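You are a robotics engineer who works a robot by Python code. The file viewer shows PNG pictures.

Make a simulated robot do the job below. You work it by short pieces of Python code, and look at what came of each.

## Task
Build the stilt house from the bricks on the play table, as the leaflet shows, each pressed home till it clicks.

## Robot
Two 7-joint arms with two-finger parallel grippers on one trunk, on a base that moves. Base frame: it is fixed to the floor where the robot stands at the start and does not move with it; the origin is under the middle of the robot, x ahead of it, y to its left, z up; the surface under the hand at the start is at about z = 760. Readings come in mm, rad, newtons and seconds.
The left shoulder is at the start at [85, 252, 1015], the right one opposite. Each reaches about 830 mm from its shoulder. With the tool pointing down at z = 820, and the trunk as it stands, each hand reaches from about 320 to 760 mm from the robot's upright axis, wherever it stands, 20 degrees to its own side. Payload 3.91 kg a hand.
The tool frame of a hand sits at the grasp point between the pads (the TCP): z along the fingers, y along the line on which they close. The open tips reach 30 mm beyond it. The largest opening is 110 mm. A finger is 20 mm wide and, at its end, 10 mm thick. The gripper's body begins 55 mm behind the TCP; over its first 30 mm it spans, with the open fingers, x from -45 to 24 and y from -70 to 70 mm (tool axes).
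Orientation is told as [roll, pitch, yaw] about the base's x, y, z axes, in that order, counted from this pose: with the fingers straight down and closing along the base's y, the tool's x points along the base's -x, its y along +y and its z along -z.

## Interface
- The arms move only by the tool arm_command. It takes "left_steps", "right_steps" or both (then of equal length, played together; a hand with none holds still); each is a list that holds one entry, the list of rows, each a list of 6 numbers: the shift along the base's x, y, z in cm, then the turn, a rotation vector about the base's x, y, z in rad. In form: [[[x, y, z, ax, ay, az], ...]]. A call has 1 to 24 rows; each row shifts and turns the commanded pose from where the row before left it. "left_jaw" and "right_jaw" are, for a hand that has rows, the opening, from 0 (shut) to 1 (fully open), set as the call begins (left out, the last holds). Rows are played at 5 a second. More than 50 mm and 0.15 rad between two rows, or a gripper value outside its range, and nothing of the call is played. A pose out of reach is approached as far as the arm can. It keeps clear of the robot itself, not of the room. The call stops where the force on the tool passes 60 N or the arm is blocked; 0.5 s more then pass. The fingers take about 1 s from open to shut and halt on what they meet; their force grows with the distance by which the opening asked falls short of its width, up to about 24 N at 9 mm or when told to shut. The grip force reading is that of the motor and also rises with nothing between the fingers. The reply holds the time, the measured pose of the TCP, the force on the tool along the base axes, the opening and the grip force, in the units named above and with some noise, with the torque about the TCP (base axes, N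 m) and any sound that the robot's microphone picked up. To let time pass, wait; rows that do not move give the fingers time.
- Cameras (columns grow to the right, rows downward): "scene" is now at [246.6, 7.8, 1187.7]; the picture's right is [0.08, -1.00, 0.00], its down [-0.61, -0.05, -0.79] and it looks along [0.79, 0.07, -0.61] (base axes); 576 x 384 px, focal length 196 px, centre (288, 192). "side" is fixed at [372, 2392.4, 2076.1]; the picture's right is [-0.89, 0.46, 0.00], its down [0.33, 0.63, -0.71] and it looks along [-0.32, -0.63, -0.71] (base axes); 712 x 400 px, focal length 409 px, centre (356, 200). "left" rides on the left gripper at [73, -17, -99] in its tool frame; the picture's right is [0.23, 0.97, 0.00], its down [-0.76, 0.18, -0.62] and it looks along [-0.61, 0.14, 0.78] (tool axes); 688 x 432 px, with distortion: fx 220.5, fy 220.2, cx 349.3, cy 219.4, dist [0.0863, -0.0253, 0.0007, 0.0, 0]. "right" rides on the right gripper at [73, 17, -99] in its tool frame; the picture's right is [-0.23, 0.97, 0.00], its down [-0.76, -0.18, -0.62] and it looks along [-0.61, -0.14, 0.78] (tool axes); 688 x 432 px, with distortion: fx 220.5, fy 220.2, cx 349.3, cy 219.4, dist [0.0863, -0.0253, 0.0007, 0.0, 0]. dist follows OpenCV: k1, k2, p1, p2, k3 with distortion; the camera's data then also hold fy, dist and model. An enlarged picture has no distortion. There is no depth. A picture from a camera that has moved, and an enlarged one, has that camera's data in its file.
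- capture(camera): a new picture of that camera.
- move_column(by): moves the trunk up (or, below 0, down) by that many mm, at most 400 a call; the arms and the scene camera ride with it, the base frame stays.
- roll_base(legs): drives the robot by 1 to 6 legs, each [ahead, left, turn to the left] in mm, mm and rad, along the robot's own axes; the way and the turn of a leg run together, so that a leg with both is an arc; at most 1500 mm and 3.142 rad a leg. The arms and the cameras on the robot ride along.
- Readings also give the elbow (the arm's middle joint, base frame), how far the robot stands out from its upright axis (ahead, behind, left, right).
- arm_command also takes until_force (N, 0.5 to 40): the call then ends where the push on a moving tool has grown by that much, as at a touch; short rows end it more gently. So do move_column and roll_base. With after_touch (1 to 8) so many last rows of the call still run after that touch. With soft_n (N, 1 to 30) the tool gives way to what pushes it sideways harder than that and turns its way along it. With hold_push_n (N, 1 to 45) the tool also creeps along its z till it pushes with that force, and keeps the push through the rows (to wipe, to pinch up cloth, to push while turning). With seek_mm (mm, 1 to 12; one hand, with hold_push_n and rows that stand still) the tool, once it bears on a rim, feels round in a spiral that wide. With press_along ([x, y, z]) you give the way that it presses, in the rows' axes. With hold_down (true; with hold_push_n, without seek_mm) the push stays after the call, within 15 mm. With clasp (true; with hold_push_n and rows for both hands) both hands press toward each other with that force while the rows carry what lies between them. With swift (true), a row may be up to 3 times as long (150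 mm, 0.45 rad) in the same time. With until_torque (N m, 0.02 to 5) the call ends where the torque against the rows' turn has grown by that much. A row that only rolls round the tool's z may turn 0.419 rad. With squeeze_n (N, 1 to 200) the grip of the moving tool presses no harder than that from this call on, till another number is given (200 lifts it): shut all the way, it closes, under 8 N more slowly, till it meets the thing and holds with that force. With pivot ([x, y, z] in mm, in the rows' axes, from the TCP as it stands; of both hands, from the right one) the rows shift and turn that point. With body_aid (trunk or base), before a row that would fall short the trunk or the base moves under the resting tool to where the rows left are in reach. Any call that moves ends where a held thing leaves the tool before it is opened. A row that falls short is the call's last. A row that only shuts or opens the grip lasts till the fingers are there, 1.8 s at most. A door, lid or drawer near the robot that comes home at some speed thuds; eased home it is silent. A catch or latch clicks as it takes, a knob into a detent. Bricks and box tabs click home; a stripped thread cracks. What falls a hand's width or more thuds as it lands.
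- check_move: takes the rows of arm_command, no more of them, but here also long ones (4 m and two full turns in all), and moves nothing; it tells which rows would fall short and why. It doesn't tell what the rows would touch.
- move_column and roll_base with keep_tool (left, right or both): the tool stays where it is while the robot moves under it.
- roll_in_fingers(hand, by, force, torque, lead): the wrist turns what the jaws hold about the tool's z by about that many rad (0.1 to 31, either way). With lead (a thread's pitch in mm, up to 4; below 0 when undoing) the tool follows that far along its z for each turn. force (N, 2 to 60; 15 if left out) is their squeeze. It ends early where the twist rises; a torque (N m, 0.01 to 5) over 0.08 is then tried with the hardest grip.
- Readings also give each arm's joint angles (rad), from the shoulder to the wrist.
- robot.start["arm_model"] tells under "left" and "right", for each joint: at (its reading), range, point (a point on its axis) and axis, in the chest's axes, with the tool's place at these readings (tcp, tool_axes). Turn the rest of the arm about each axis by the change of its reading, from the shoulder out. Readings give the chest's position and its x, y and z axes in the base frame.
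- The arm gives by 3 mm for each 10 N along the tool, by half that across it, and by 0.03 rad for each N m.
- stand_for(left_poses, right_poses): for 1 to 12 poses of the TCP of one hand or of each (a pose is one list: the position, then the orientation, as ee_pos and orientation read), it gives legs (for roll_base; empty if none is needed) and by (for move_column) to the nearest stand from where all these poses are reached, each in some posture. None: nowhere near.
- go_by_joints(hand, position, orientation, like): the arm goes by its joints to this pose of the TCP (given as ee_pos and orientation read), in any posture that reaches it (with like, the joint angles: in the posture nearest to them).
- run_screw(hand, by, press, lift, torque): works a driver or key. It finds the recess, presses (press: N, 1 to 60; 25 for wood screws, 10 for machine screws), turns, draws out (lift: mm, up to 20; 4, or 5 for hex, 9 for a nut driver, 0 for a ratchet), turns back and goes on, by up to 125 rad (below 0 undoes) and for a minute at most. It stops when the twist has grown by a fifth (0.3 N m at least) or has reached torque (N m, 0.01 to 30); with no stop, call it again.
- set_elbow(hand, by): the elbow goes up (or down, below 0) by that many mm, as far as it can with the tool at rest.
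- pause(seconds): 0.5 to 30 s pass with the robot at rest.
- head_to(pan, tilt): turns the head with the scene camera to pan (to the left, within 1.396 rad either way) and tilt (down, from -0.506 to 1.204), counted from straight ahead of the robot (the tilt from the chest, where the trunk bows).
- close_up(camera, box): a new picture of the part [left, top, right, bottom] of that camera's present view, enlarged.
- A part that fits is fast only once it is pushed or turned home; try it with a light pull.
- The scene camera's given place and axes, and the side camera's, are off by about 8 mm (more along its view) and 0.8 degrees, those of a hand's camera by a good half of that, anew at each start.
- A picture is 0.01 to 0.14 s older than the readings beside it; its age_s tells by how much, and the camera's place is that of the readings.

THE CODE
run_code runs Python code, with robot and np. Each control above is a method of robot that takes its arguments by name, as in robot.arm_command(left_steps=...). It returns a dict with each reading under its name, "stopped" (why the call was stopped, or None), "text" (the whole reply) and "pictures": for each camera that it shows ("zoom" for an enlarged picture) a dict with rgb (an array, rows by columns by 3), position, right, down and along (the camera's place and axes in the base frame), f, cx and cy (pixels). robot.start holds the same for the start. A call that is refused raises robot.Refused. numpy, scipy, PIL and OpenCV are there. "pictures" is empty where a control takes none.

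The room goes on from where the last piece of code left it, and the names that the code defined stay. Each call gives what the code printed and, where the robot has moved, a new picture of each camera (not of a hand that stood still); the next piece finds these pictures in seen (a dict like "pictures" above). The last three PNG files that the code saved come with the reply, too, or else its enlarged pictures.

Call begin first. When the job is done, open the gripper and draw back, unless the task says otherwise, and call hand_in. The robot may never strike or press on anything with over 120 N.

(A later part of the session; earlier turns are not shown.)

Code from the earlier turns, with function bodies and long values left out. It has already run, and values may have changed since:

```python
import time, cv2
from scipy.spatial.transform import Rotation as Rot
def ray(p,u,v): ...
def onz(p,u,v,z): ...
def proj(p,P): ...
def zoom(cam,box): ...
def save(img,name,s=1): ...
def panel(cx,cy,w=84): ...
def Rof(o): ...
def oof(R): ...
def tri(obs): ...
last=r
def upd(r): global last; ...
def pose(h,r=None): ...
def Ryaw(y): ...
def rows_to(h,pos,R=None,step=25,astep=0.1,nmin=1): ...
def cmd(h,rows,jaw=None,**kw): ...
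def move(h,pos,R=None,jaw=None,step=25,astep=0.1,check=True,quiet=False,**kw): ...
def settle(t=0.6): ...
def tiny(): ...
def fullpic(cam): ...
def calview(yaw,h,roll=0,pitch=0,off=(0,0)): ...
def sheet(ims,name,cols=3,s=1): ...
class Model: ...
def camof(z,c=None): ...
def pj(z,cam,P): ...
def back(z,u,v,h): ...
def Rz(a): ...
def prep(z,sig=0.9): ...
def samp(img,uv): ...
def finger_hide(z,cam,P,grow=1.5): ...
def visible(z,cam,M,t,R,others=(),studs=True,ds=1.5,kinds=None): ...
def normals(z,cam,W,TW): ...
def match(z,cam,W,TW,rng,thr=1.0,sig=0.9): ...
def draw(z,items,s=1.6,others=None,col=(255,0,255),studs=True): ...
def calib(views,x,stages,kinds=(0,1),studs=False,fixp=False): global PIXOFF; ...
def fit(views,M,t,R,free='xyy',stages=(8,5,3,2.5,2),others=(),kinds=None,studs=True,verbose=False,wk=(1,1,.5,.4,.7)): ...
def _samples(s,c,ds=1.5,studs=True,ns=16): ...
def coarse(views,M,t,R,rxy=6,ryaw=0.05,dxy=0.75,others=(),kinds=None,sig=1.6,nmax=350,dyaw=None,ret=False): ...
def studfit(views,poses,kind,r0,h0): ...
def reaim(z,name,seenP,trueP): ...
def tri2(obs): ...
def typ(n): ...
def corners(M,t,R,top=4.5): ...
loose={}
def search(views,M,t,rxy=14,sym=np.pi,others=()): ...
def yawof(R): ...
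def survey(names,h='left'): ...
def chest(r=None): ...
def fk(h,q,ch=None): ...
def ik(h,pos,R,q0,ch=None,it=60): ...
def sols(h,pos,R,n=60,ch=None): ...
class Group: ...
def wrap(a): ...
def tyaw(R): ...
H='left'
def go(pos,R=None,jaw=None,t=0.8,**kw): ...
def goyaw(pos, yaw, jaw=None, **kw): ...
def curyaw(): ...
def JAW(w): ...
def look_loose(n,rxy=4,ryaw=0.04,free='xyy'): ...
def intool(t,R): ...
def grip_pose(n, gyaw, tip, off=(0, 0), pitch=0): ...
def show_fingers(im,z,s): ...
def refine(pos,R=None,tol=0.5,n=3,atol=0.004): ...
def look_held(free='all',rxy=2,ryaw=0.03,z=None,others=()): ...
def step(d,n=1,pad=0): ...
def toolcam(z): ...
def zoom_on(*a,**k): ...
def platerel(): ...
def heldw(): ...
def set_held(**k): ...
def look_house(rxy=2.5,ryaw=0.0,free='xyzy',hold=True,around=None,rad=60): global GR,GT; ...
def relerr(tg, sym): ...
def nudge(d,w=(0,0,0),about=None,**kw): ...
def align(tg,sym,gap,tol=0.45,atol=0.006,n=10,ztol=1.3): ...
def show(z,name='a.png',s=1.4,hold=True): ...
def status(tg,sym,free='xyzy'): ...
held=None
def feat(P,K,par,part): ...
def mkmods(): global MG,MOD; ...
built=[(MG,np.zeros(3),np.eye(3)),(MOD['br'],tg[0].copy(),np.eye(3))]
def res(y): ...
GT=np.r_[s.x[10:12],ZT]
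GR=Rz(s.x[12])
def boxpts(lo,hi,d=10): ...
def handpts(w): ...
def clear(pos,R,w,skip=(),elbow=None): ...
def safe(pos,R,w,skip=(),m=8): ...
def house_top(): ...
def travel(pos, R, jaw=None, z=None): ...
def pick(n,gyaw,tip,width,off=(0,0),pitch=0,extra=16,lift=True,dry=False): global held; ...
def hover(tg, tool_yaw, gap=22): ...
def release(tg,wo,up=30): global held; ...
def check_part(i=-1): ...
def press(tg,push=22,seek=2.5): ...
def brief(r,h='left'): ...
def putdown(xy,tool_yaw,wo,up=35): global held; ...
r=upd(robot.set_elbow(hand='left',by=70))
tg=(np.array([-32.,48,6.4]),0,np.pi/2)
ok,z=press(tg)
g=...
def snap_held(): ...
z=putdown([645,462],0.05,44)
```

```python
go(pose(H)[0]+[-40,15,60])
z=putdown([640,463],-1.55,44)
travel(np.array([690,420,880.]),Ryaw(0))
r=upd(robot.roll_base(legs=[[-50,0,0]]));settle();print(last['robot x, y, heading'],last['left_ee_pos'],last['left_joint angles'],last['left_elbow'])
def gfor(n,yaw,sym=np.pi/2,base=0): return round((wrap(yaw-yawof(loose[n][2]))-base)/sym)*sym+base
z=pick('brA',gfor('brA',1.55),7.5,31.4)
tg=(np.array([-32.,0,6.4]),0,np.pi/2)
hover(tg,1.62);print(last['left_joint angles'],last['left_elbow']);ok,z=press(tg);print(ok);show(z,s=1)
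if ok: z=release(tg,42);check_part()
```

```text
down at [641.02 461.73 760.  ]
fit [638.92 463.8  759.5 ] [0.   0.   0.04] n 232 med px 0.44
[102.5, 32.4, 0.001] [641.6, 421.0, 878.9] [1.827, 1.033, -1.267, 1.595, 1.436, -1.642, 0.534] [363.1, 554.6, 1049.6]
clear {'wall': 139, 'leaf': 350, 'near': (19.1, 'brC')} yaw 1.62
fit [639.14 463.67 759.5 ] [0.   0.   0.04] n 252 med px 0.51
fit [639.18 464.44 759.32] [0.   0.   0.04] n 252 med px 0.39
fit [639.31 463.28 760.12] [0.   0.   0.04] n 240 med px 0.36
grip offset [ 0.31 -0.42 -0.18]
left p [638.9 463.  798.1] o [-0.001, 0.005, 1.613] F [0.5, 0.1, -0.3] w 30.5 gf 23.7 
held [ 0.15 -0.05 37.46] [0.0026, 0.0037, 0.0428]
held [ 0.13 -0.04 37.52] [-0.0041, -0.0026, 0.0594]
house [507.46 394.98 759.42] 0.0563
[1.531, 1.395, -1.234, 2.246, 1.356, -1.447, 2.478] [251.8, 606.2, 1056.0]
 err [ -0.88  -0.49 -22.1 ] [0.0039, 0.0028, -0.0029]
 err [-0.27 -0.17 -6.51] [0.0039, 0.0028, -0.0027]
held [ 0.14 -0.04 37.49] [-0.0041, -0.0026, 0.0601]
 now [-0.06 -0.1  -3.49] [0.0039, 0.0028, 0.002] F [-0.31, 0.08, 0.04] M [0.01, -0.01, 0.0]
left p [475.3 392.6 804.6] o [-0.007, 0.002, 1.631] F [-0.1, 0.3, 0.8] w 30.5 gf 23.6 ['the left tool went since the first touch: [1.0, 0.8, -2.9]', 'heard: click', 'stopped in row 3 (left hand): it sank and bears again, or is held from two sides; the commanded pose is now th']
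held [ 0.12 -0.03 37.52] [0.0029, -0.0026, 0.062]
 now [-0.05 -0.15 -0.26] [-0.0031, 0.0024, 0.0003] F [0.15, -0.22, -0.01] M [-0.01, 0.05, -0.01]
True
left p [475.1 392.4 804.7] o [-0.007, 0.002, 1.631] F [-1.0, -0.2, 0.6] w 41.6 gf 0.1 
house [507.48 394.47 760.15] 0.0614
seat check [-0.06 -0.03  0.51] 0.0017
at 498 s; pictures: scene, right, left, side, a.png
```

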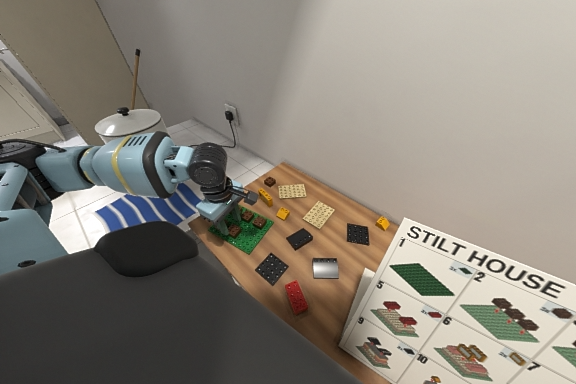

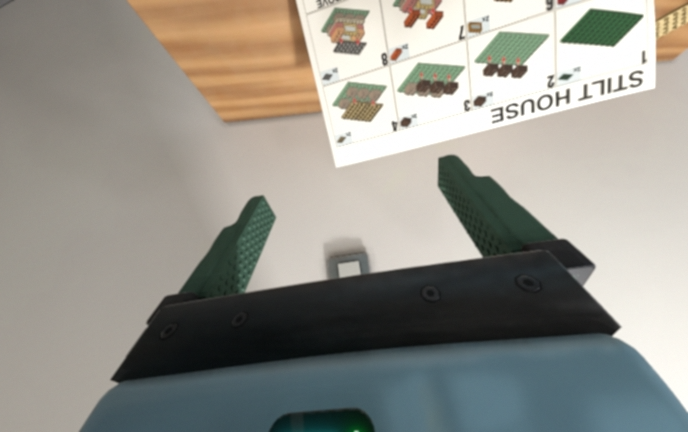

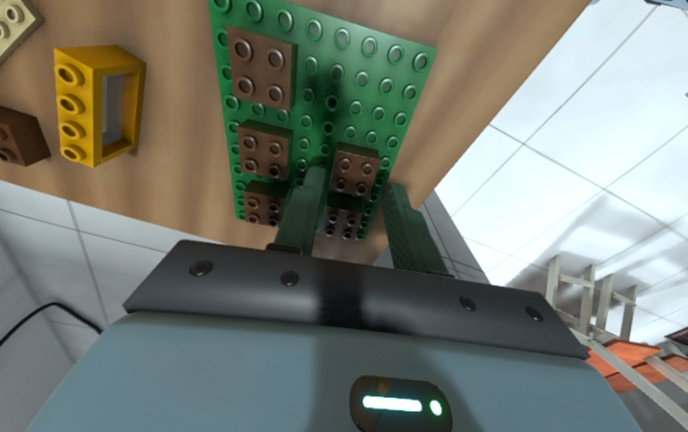

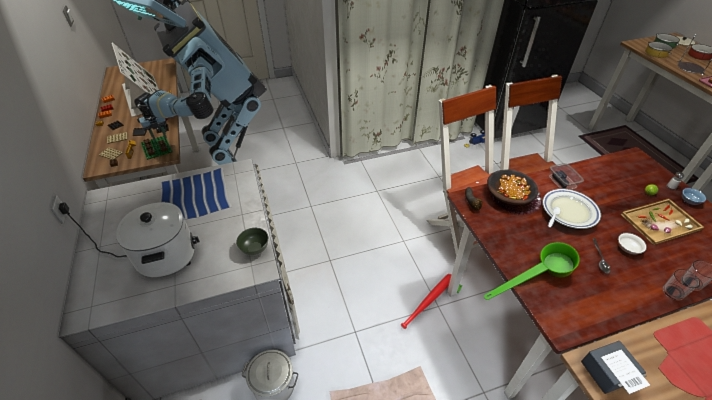

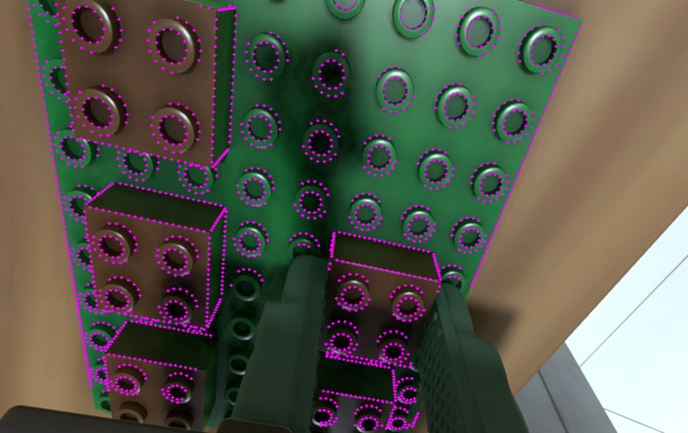

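```python
z=pick('brC',gfor('brC',-1.55),7.5,31.4)
tg=(np.array([-32.,-48,6.4]),0,np.pi/2)
hover(tg,-1.51);print(last['left_joint angles'],last['left_elbow']);ok,z=press(tg);print(ok)
if ok: z=release(tg,42);check_part()
show(z,s=1)
for n in('tan1','tan2'):
    for g,w in((0,95.4),(-np.pi,95.4),(-np.pi/2,63.4),(np.pi/2,63.4)):
        p,Rt=grip_pose(n,g,1.0);print(n,round(tyaw(Rt),2),w,clear(p,Rt,min(110,w+14),(n,)))
```

```text
clear {'wall': 62, 'leaf': 387, 'near': (20.3, 'win1')} yaw -1.66
fit [713.67 439.53 759.5 ] [ 0.    0.   -0.09] n 242 med px 0.78
fit [715.78 439.65 759.95] [ 0.   0.  -0.1] n 242 med px 0.33
fit [714.93 440.35 759.95] [ 0.   0.  -0.1] n 240 med px 0.41
grip offset [0.03 0.85 0.05]
left p [714.9 439.6 797.4] o [-0.007, -0.001, -1.667] F [0.6, 0.7, 0.1] w 30.5 gf 23.6 
held [ 0.47 -0.03 37.85] [-0.0046, 0.0057, -0.094]
held [ 0.58  0.02 37.71] [0.0056, -0.0063, 0.0675]
house [507.36 394.58 759.74] 0.0623
[1.599, 1.246, -1.288, 2.281, 1.323, -1.534, -0.49] [295.5, 590.3, 1042.2]
 err [ -1.37  -0.64 -23.22] [-0.006, 0.006, -0.0053]
 err [ 0.58 -1.   -7.44] [-0.0005, -0.0027, 0.0033]
 err [-0.04 -0.2  -7.51] [-0.0005, -0.0027, 0.0034]
held [ 0.61  0.02 37.64] [0.0007, 0.0027, 0.0589]
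 now [-0.07  0.16 -3.18] [-0.0005, -0.0027, -0.0012] F [-0.28, 0.22, 0.04] M [0.0, 0.02, -0.04]
left p [479.2 343.4 801.7] o [-0.001, 0.001, -1.512] F [0.1, 0.6, 2.5] w 30.5 gf 24.2 ['the left tool went since the first touch: [1.5, -0.3, -5.3]', 'heard: click', 'stopped in row 3 (left hand): it sank and bears again, or is held from two sides; the commanded pose is now th']
held [ 1.44  0.06 35.37] [-0.0044, -0.0023, 0.0694]
 now [-0.18  0.2  -0.01] [0.0042, 0.0026, -0.0029] F [0.04, 0.23, 2.95] M [-0.07, 0.0, -0.03]
True
left p [478.9 343.9 800. ] o [-0.001, 0.001, -1.512] F [-0.2, -0.9, 0.7] w 41.4 gf 0.0 
house [508.53 395.47 759.15] 0.0663
seat check [0.13 0.02 0.83] -0.0007
tan1 1.49 95.4 {'wall': 59, 'leaf': 143, 'near': (2.5, 'bs1')}
tan1 -1.65 95.4 {'wall': 59, 'leaf': 171, 'near': (2.5, 'bs1')}
tan1 -0.08 63.4 {'wall': 77, 'leaf': 148, 'near': (35.6, 'bp2')}
tan1 3.06 63.4 {'wall': 29, 'leaf': 148, 'near': (35.6, 'bp2')}
tan2 0.69 95.4 {'wall': 29, 'leaf': 248, 'near': (24.2, 'win1')}
tan2 -2.45 95.4 {'wall': 33, 'leaf': 284, 'near': (24.2, 'win1')}
tan2 -0.88 63.4 {'wall': 32, 'leaf': 271, 'near': (40.0, 'ys1')}
tan2 2.26 63.4 {'wall': 3, 'leaf': 280, 'near': (40.0, 'ys1')}
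at 542 s; pictures: scene, left, side, a.png
```

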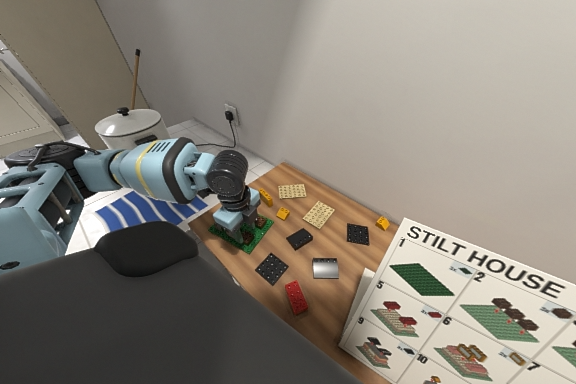

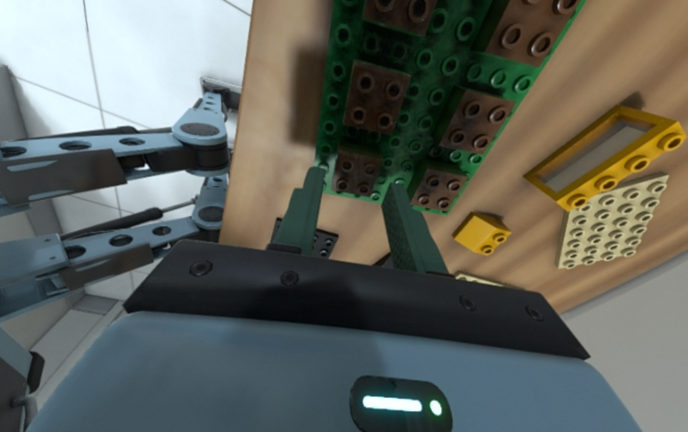

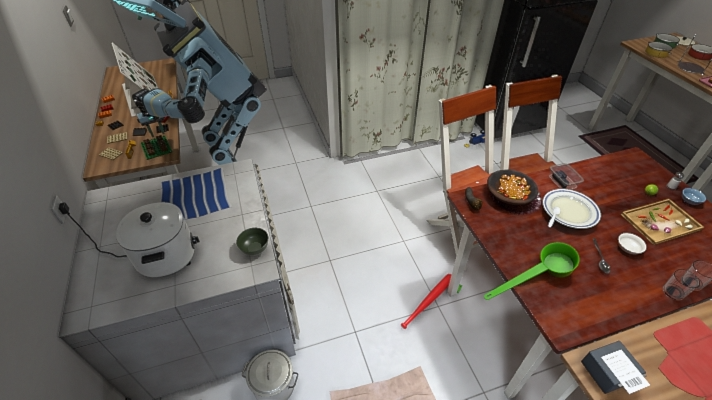

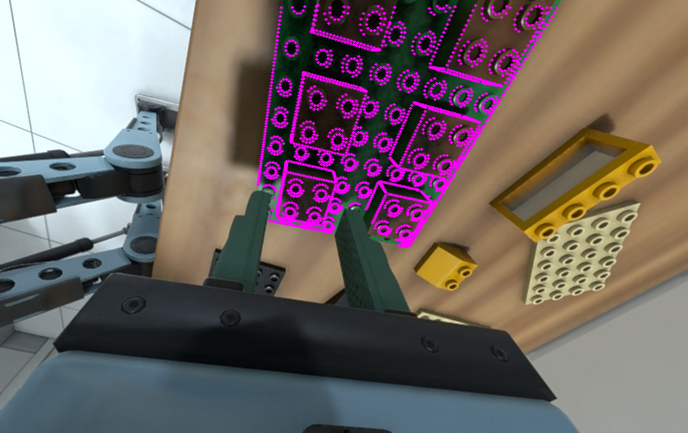

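```python
def pick(n,gyaw,tip,width,off=(0,0),pitch=0,extra=16,lift=True,dry=False):
    global held
    p,Rt=grip_pose(n,gyaw,tip,off,pitch);M=loose[n][0];up=M.h+4.5-tip+10;wo=min(110,width+extra)
    print('clear',clear(p,Rt,wo,(n,)),'yaw',round(tyaw(Rt),2));safe(p,Rt,wo,(n,))
    if dry: return
    travel(p+[0,0,up+14],Rt,JAW(wo));look_loose(n,6,0.06)
    p,Rt=grip_pose(n,gyaw,tip,off,pitch);go(p+[0,0,up],Rt);z=look_loose(n,2.5,0.02,'xyzy')
    p,Rt=grip_pose(n,gyaw,tip,off,pitch);safe(p,Rt,wo,(n,));go(p+[0,0,max(0,3-tip)],Rt,step=6,until_force=6,t=0.5)
    for i in range(5):
        z=look_loose(n,2.5,0.01,'xyzy');p,Rt=grip_pose(n,gyaw,tip,off,pitch);d=p-pose(H)[0]
        if np.linalg.norm(d[:2])<1.3 and abs(d[2])<0.7 or i==4: break
        nudge(d*0.9,until_force=3,step=1.5);settle(0.5)
    print('grip offset',d)
    cmd(H,[[0]*6]*2,jaw=0);settle(0.8);brief(last)
    if abs(last[H+'_gripper_width']-width)>4: raise RuntimeError('odd width')
    held=dict(n=n,M=M);held['t'],held['R']=intool(*loose[n][1:]);del loose[n]
    if lift:
        nudge([0,0,12],step=6);settle(0.5);return set_held(rxy=3)
    return z
z=pick('tan1',-np.pi/2,1.0,63.4);save(draw(z,[heldw()],1),'b.png')
tg=(np.array([0,32.,25.6]),np.pi/2,np.pi)
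hover(tg,0.06);print(last['left_joint angles'],last['left_elbow'])
z=align(tg,tg[2],7.5,tol=0.7,n=7);show(z,s=1.4)
```

```text
clear {'wall': 77, 'leaf': 147, 'near': (34.8, 'bp2')} yaw -0.08
fit [680.27 214.24 759.5 ] [0.   0.   1.49] n 856 med px 0.24
fit [679.85 213.89 760.59] [0.   0.   1.49] n 853 med px 0.17
fit [681.33 212.23 759.21] [0.   0.   1.49] n 857 med px 0.17
fit [680.69 213.91 760.4 ] [0.   0.   1.49] n 856 med px 0.17
grip offset [-0.61 -0.49 -0.  ]
left p [681.3 214.4 791.5] o [0.0, 0.004, -0.078] F [0.2, 0.5, -1.2] w 63.0 gf 23.9 
held [ 0.46 -0.1  31.16] [-0.0019, -0.0027, 1.4951]
held [ 0.52 -0.12 31.07] [0.003, 0.0074, 1.643]
house [508.64 396.37 759.52] 0.0674
[1.443, 1.37, -1.073, 2.087, 1.405, -1.508, 0.763] [255.5, 602.4, 1051.2]
 err [ -0.69  -1.14 -20.18] [0.0075, -0.0025, -0.0049]
 err [ 1.31  0.34 -6.83] [0.0045, -0.0017, 0.0008]
 err [ 0.47 -0.18 -6.85] [0.0045, -0.0017, 0.0008]
at 568 s; pictures: scene, left, side, b.png, a.png
```

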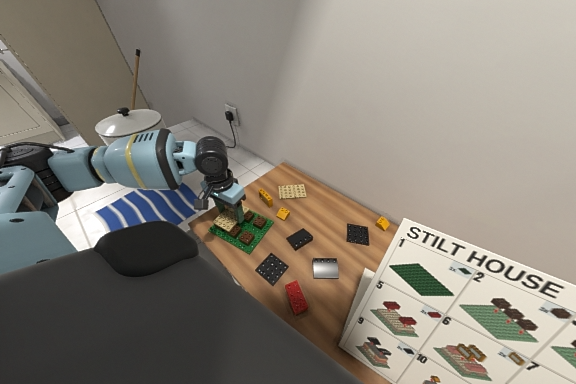

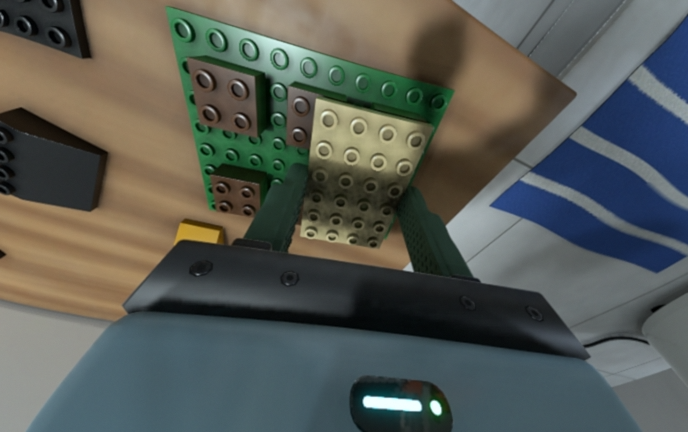

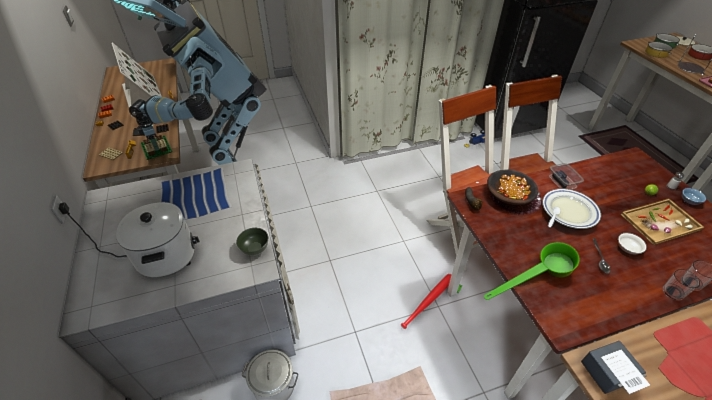

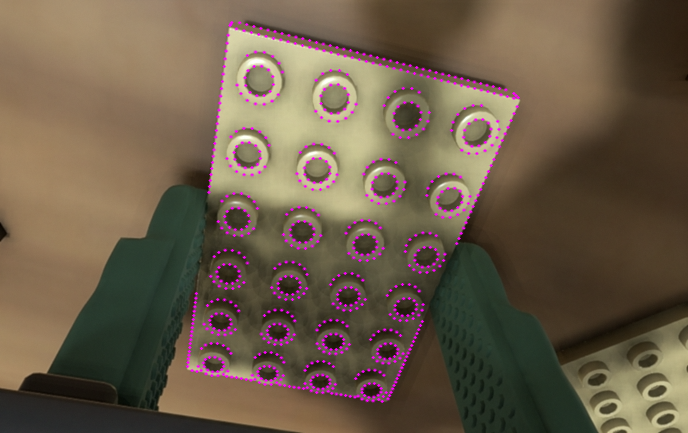

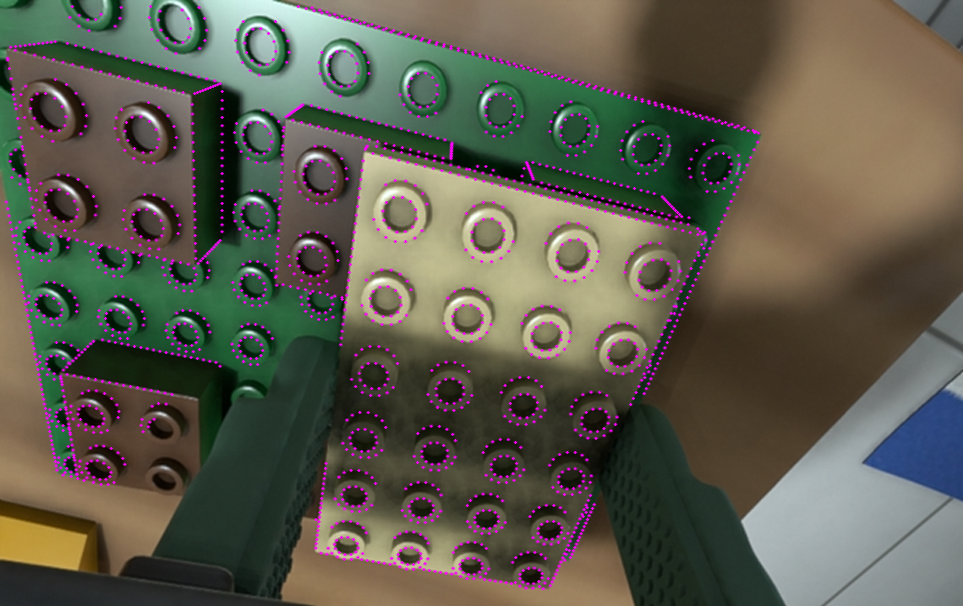

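```python
ok,z=press(tg,push=25);print(ok);z,d,w=status(tg,tg[2],'all');show(z,s=1)
```

```text
err [ 0.48 -0.2  -6.83] [0.0045, -0.0017, 0.0008]
held [ 0.54 -0.14 31.03] [0.002, 0.0044, 1.6368]
 now [ 0.16 -0.03 -4.16] [0.0045, -0.0017, 0.0012] F [-0.26, -0.26, -0.23] M [0.05, -0.05, -0.01]
left p [505.4 428.  820.4] o [-0.003, -0.001, 0.065] F [-0.2, -3.4, 8.4] w 63.0 gf 23.6 ['the left tool went since the first touch: [-1.8, 0.0, -0.4]']
held [ 0.46 -0.12 31.03] [-0.005, 0.0034, 1.6377]
 now [ 0.1  -0.04 -3.57] [0.003, 0.0052, 0.0018] F [-0.63, -2.13, 8.21] M [0.04, 0.09, 0.1]
False
held [ 0.52 -0.13 30.95] [-0.0019, 0.0017, 1.6382]
 now [ 0.16 -0.03 -3.67] [0.0016, 0.002, 0.0013] F [-0.63, -2.13, 8.21] M [0.04, 0.09, 0.1]
at 587 s; pictures: scene, left, side, a.png
```

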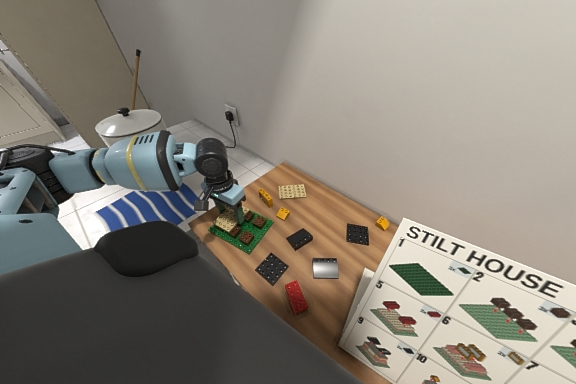

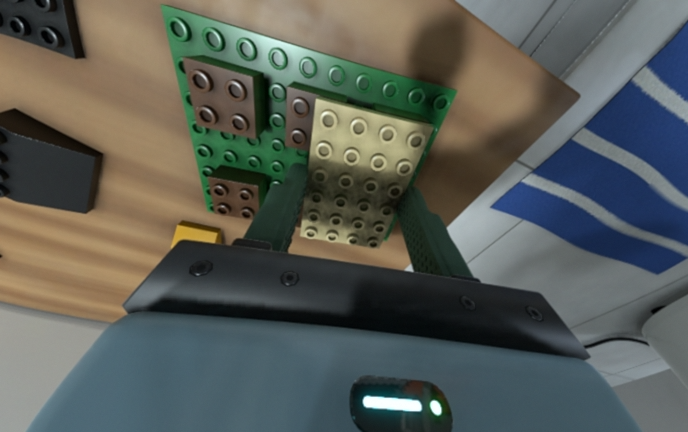

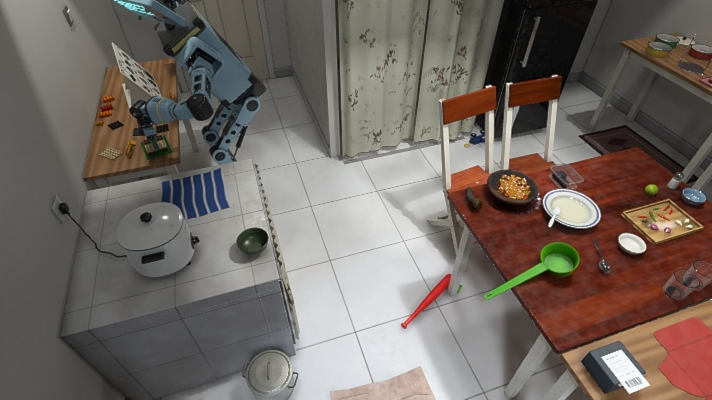

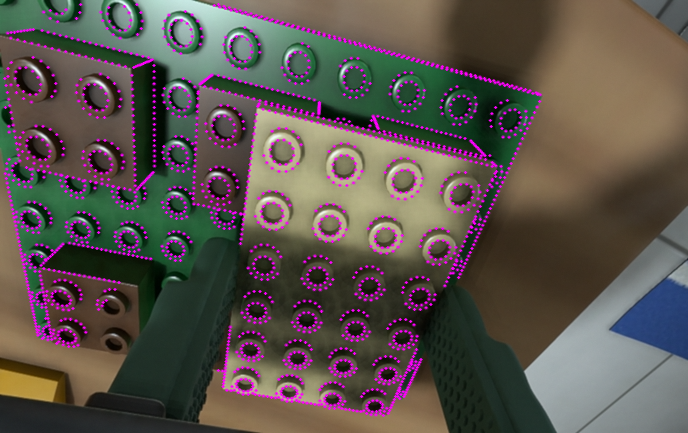

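```python
r=cmd(H,[[0]*6]*10,hold_push_n=22,press_along=[0,0,-1]);brief(r);settle(0.5)
z,d,w=status(tg,tg[2],'all');tiny()
```

```text
left p [505.5 428.  820.2] o [0.0, 0.0, 0.067] F [-2.5, -1.7, 23.1] w 63.0 gf 23.9 
held [ 0.54 -0.13 30.87] [0.0003, -0.0012, 1.6403]
 now [ 0.14 -0.03 -3.46] [-0.0011, -0.0004, 0.0015] F [-3.55, -0.67, 23.24] M [-0.01, 0.03, 0.04]
at 590 s; pictures: scene, side, t.png
```

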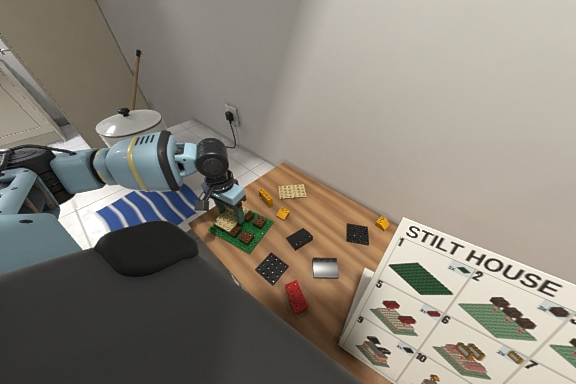

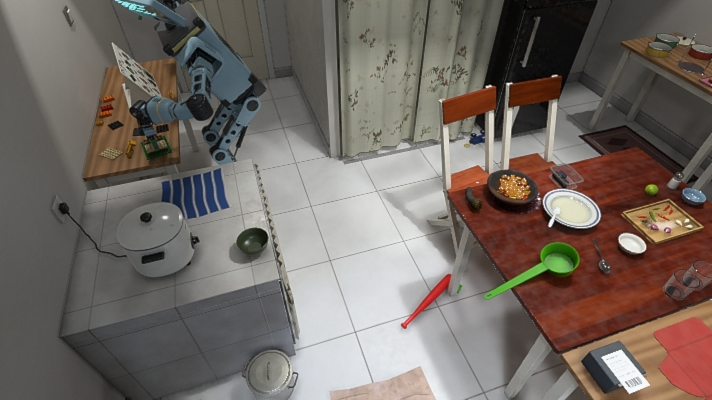

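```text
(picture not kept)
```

```python
def unload(to=2.0):
    for i in range(10):
        f=last.get(H+'_mean force',last[H+'_force'])[2]
        if f<to+1: break
        cmd(H,[[0,0,min(0.6,max(0.08,(f-to)*0.035)),0,0,0],[0]*6,[0]*6,[0]*6])
    print('unloaded',last.get(H+'_mean force'))
def check_part(i=-1,free='xyzy',rxy=0):
    M,t,R=built[i];oth=[(b[0],GT+GR@b[1],GR@b[2]) for b in built if b is not built[i]]
    z=zoom_on(H,corners(M,GT+GR@t,GR@R),margin=8);t2,R2=GT+GR@t,GR@R
    t2,R2=fit([z],M,t2,R2,'xyzy',stages=(6,4,3),others=oth)
    if free=='all': t2,R2=fit([z],M,t2,R2,'all',stages=(4,3,2.5),others=oth)
    print('seat check',(t2-GT)@GR-tg[0],Rot.from_matrix(GR.T@R2@R.T).as_rotvec().round(4).tolist());return z,t2,R2
unload()
tgu=(tg[0]+[0,0,3.6],tg[1],tg[2])
z=release(tgu,74,up=28);z2,t2,R2=check_part(free='all');show(z,s=1.2)
```

```text
unloaded [0.06, 0.24, 0.81]
left p [506.6 427.7 818.1] o [0.003, 0.007, 0.067] F [-1.0, -0.5, 0.4] w 74.0 gf 0.0 
house [507.12 395.97 758.71] 0.072
seat check [-0.12  0.05  3.72] [0.0047, 0.0034, -0.0019]
at 596 s; pictures: scene, left, side, a.png
```

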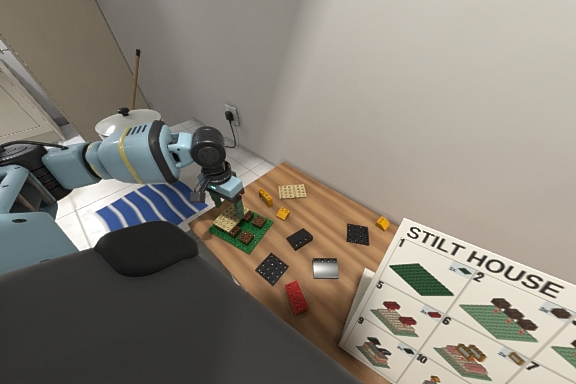

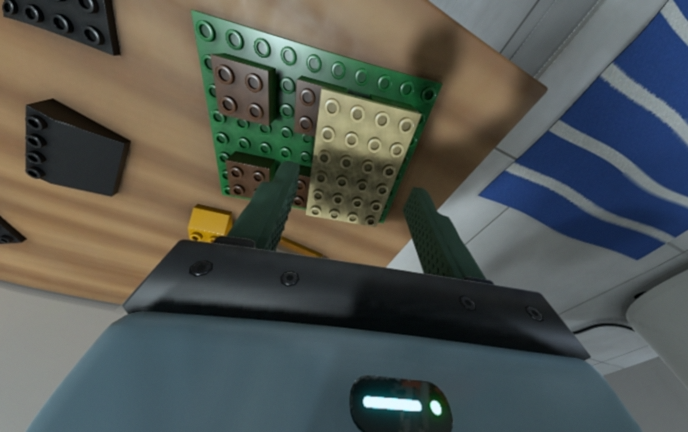

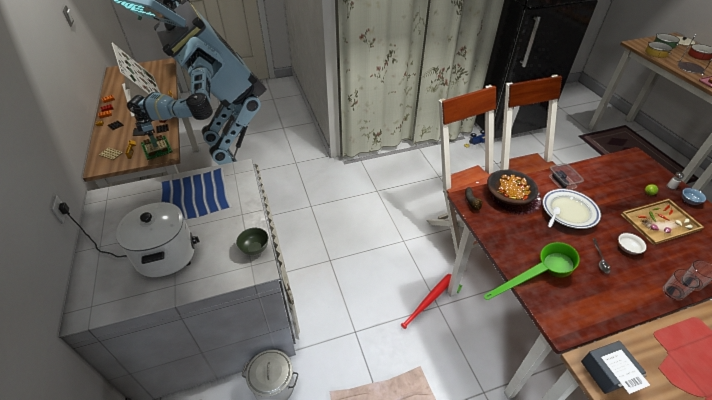

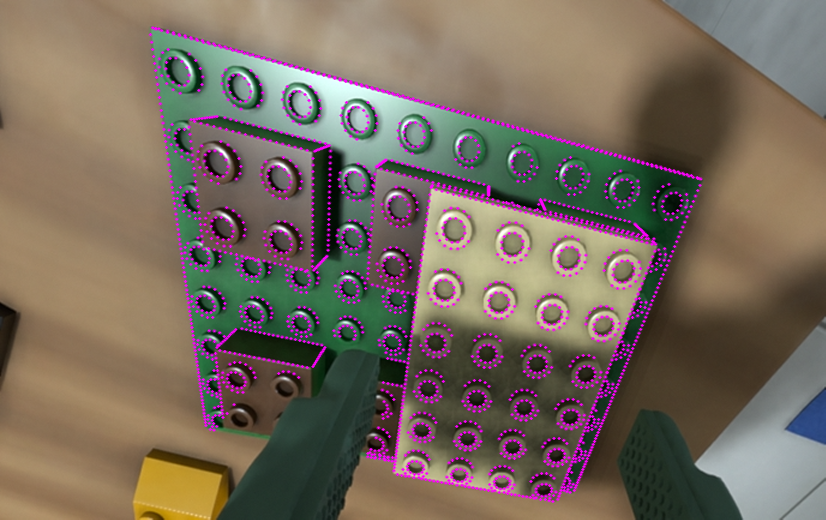

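```python
def thumb(loc,yaw=None,jaw=0,fmax=50,step=0.15,up=25):
    # press with the fingertips at house-frame point loc (top of the studs)
    T=GT+GR@np.array(loc,float);Rt=Ryaw(curyaw() if yaw is None else yaw)
    p=pose(H)[0]
    if p[2]<T[2]+30+8: go(np.r_[p[:2],T[2]+30+12])
    go(T+[0,0,30+10],Rt,jaw=jaw,t=1.0,until_force=8);look_house(rxy=3,around=np.array(loc,float));T=GT+GR@np.array(loc,float)
    d=T+[0,0,35]-pose(H)[0];nudge(d,until_force=5,step=3)
    r=nudge([0,0,-12],step=1.2,until_force=3);assert r['stopped'];click='click' in r['text'];fs=[]
    for i in range(30):
        r=cmd(H,[[0,0,-step,0,0,0],[0]*6,[0]*6]);fs.append(r[H+'_force'][2])
        if 'heard' in r['text']: print([l for l in r['text'].split('\n') if 'heard' in l])
        click|='click' in r['text']
        if click or r['stopped'] or r[H+'_force'][2]>fmax: break
    print('forces',fs,'click',click,r[H+'_force'],r['stopped']);unload();nudge([0,0,up],step=8);settle(0.6);return click
def seat(i=-1):
    M,t,R=built[i];built[i]=(M,tg[0].copy(),R)
ok=thumb([0,32,25.6+3.6+10.9],yaw=yawof(GR))
if ok: seat()
cmd(H,[[0]*6]*3,jaw=1);settle(0.8);z=look_house(rxy=4,ryaw=0.01);check_part(free='all');show(z,s=1.2)
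```

```text
['heard: click']
forces [5.0, 5.9, 8.7, 13.7, 15.9, 18.1, 21.6, 22.9, 27.7, 29.8, 30.6, 30.7, 34.7, 36.5] click True [-1.7, -0.8, 36.5] None
unloaded [0.01, 0.31, 1.97]
seat check [-0.09  0.05  0.5 ] [0.0046, 0.0004, -0.0002]
at 619 s; pictures: scene, left, side, a.png
```

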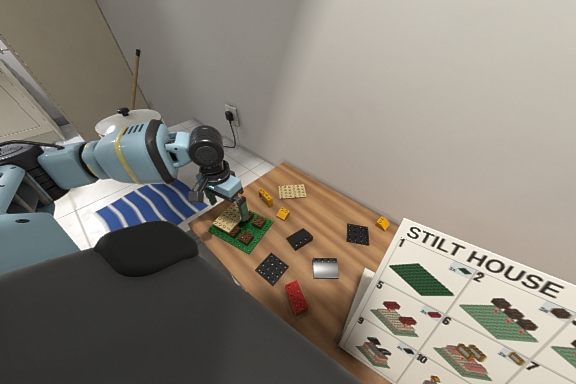

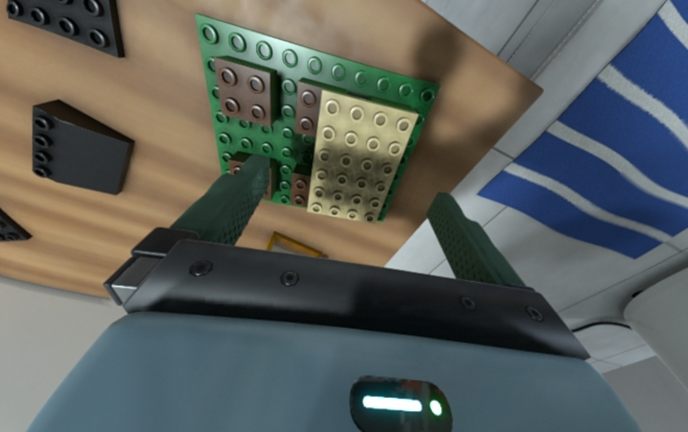

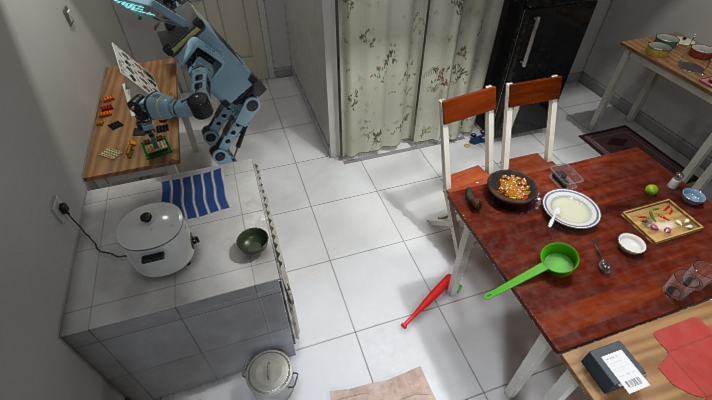

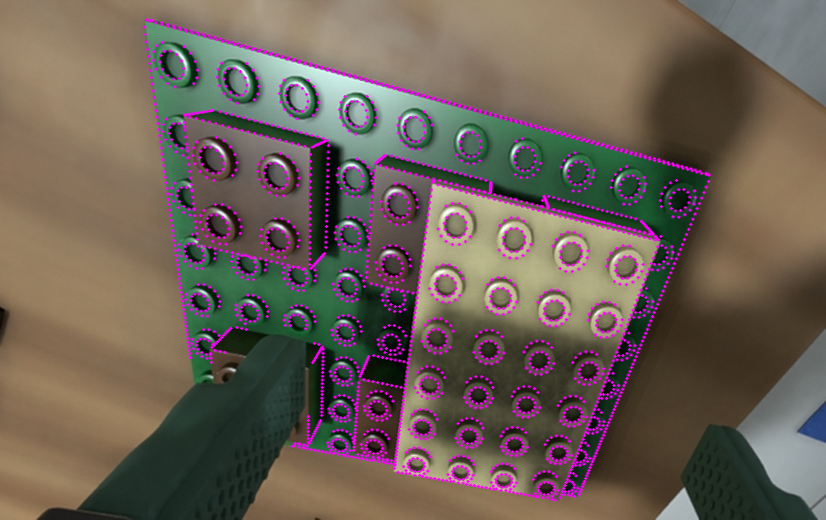

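```python
def setdown(tg,bias=(0,0),gap=7.5,tries=5):
    tb=(tg[0]+[bias[0],bias[1],0],tg[1],tg[2])
    align(tb,tg[2],gap,tol=0.6,n=8)
    for i in range(tries):
        r=nudge([0,0,-(gap+1 if i==0 else 6)],step=1,until_force=4);settle(0.5);z,d,w=status(tg,tg[2])
        if d[2]>-4.25 and np.linalg.norm(d[:2])<0.8: return z,d
        if d[2]>-3.9: return z,d
        nudge([d[0]*0.8,d[1]*0.8,2.5]);settle(0.5)
        align(tg if d[2]>-5.5 else tb,tg[2],-d[2]+2.0,tol=0.5,n=6,ztol=1.5)
    raise RuntimeError('not in')
z=pick('tan2',0,1.0,95.4,extra=15);save(draw(z,[heldw()],1),'b.png')
tg=(np.array([0,-32.,25.6]),np.pi/2,np.pi)
hover(tg,1.64);print(last['left_joint angles'],last['left_elbow'])
z,d=setdown(tg,bias=(0,-0.4),gap=9);show(z,s=1.2)
```

```text
clear {'wall': 29, 'leaf': 248, 'near': (24.0, 'win1')} yaw 0.69
fit [722.95 345.08 759.5 ] [0.   0.   0.69] n 885 med px 0.31
fit [722.45 344.28 760.  ] [0.   0.   0.69] n 885 med px 0.22
fit [722.26 344.4  759.63] [0.   0.   0.69] n 876 med px 0.16
fit [723.09 344.72 759.56] [0.   0.   0.69] n 875 med px 0.16
grip offset [ 0.29  0.72 -0.04]
left p [722.8 343.9 790.6] o [0.002, 0.002, 0.686] F [-0.4, 0.0, -0.6] w 95.1 gf 24.0 
held [-0.81 -0.05 31.14] [0.0016, -0.0018, 0.6897]
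held [-0.77 -0.1  31.06] [0.0013, -0.0013, 1.6368]
house [505.67 396.9  758.94] 0.0695
[1.29, 1.168, -0.85, 2.164, 1.311, -1.695, 2.508] [294.6, 578.0, 999.0]
 err [ -0.51   0.39 -22.87] [-0.0012, -0.0014, 0.0034]
 err [ 0.02 -0.24 -8.98] [-0.0034, 0.0025, -0.0025]
held [-0.77 -0.11 31.07] [-0.0047, -0.0032, 1.6428]
 now [-0.07  0.05 -3.82] [-0.0036, 0.0045, 0.0006] F [-0.21, -0.5, 0.43] M [-0.01, -0.11, -0.01]
at 644 s; pictures: scene, left, side, b.png, a.png
```

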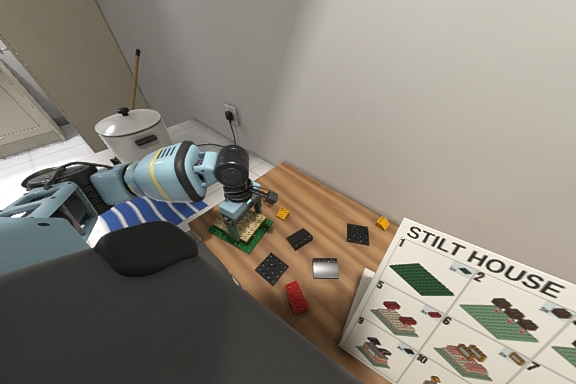

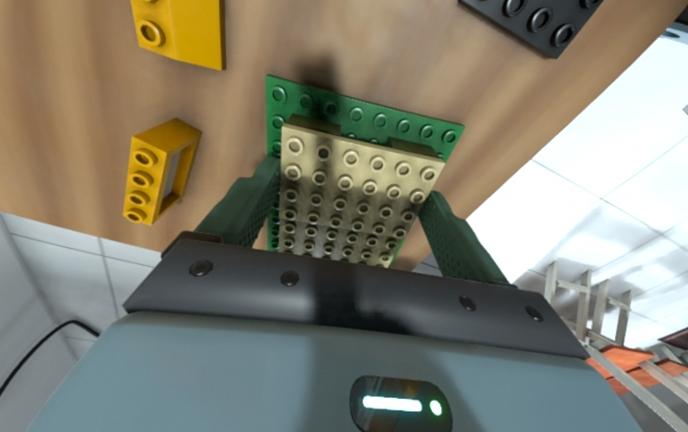

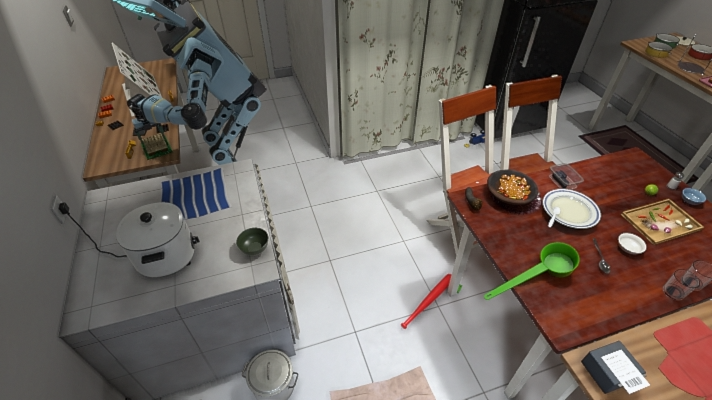

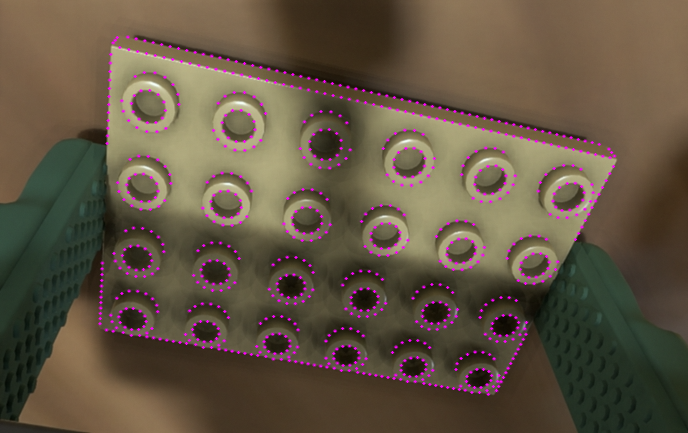

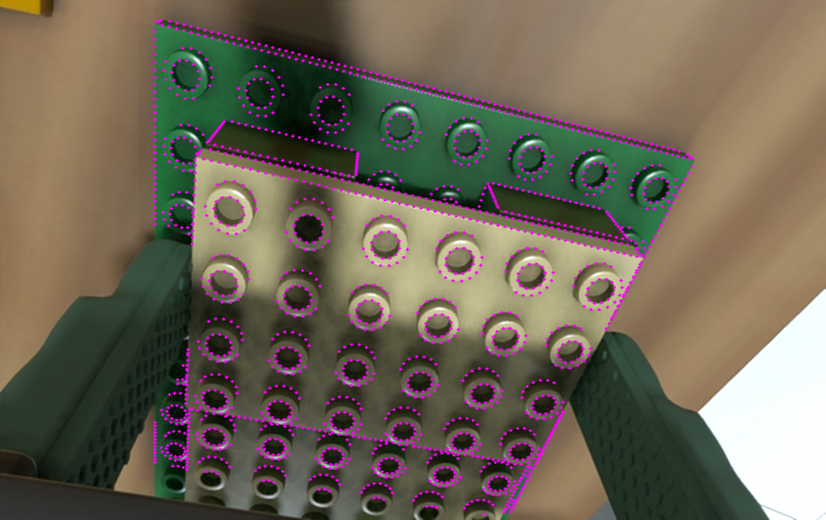

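```python
def finish(tg,wo,top,push=12,loc=None,yaw=None,jaw=0,fmax=50):
    r=cmd(H,[[0]*6]*8,hold_push_n=push,press_along=[0,0,-1]);brief(r);ok='click' in r['text'];settle(0.5)
    z,d,w=status(tg,tg[2]);unload()
    z=release((tg[0]+[0,0,0 if ok else 3.4],tg[1],tg[2]),wo,up=top);z2,t2,R2=check_part(free='all')
    if not ok:
        e=(t2-GT)@GR-tg[0];assert np.linalg.norm(e[:2])<0.9 and e[2]<4.6,e
        M=built[-1][0];ok=thumb((tg[0]+[0,0,3.4+M.h+4.5]) if loc is None else loc,yaw=yaw,jaw=jaw,fmax=fmax)
        if ok: seat()
    cmd(H,[[0]*6]*3,jaw=1);settle(0.8);z=look_house(rxy=4,ryaw=0.01);check_part(free='all');print('OK',ok,GT,yawof(GR));return z
z=finish(tg,106,28);show(z,s=1.2)
```

```text
left p [509.2 365.1 819.2] o [-0.002, -0.002, 1.64] F [-0.2, 1.8, 12.9] w 95.1 gf 24.1 
held [-0.76 -0.1  31.06] [-0.0047, -0.0052, 1.6429]
 now [-0.04  0.1  -3.43] [-0.0056, 0.0043, 0.0003] F [0.37, 1.56, 13.39] M [0.0, 0.14, -0.08]
unloaded [0.8, 0.58, 2.8]
left p [508.8 363.1 820. ] o [-0.002, -0.002, 1.64] F [0.4, -0.3, 0.0] w 105.9 gf 0.0 
house [506.07 396.51 759.8 ] 0.0726
seat check [-0.05 -0.06  3.56] [0.0043, -0.003, -0.0001]
['heard: click']
forces [2.8, 6.0, 10.5, 14.1, 16.1, 20.7, 23.1, 27.1, 29.4, 32.0, 36.0, 31.6] click True [-3.5, 1.9, 31.6] None
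unloaded [-0.02, 0.15, 2.21]
seat check [-0.07 -0.05  0.25] [-0.0008, -0.0003, 0.0001]
OK True [505.97 396.11 760.64] 0.0748068043628105
at 671 s; pictures: scene, left, side, a.png
```

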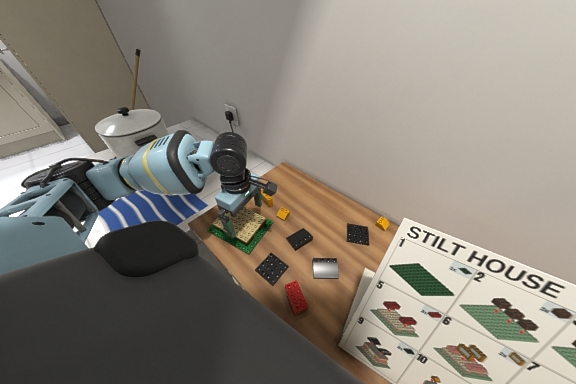

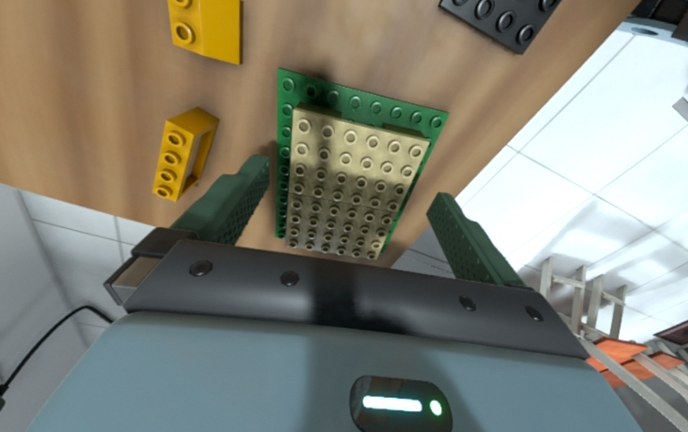

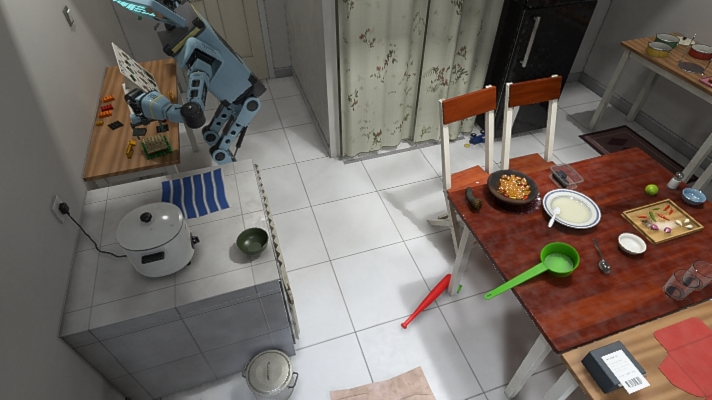

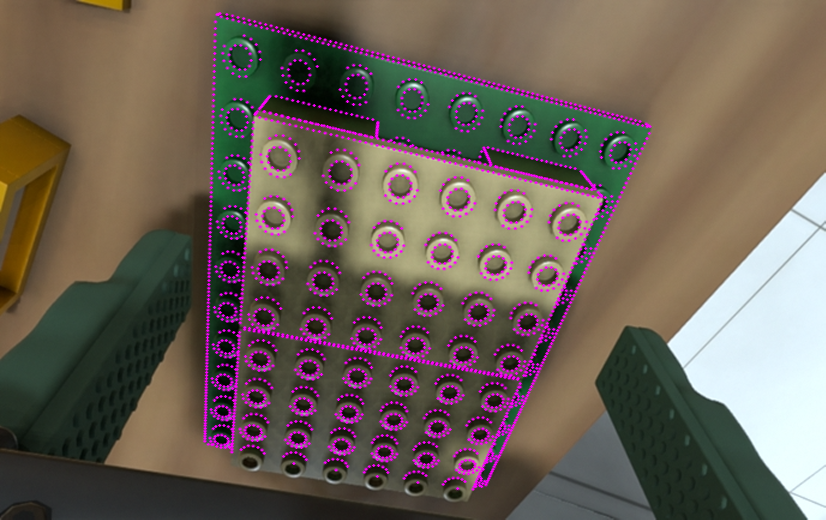

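```python
travel(np.array([600,300,900.]),Ryaw(0))
travel(np.array([620,230,930.]),Ryaw(-1.5))
Rv=Rz(-1.6)@Rof([0,-0.7,0])
print(clear(np.array([640,130,1000.]),Rv,110))
go([640,150,1000],Rv,jaw=1);print(last['left_joint angles'],last['left_elbow'])
def wide(): 
    z=zoom(H,[60,0,630,358]);z['cam']=H;z['tp'],z['tR']=pose(H);z['w']=last[H+'_gripper_width'];return toolcam(z)
def drawleaf(z,s=1.7):
    im=cv2.resize(z['rgb'],None,fx=s,fy=s,interpolation=cv2.INTER_CUBIC);cam=camof(z)
    for A,B in LEDGE:
        P=np.linspace(A,B,40);P=P[((P-cam[0])@cam[1])[:,2]>20]
        for u,v in pj(z,cam,P)*s:
            if abs(u)<3000 and abs(v)<3000: cv2.circle(im,(int(u),int(v)),1,(255,0,255),-1)
    return im
LEDGE=[([400,26,760],[549,28,1025]),([549,28,1025],[557,-398,1025]),([557,-398,1025],[408,-400,760]),([400,26,762],[598,26,762]),([598,26,762],[606,-400,762]),([585,-15,760],[525,-15,975]),([585,-360,760],[525,-360,975]),([(772+0.159*100)/.987,100,760],[(772-0.159*500)/.987,-500,760])]
v1=wide();save(drawleaf(v1),'a.png')
```

```text
{'wall': 85, 'leaf': 88, 'near': (188.1, 'bs2')}
[1.803, 0.684, -0.986, 1.67, 1.812, -1.428, -0.656] [440.0, 475.7, 1031.8]
at 684 s; pictures: scene, left, side, a.png
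```

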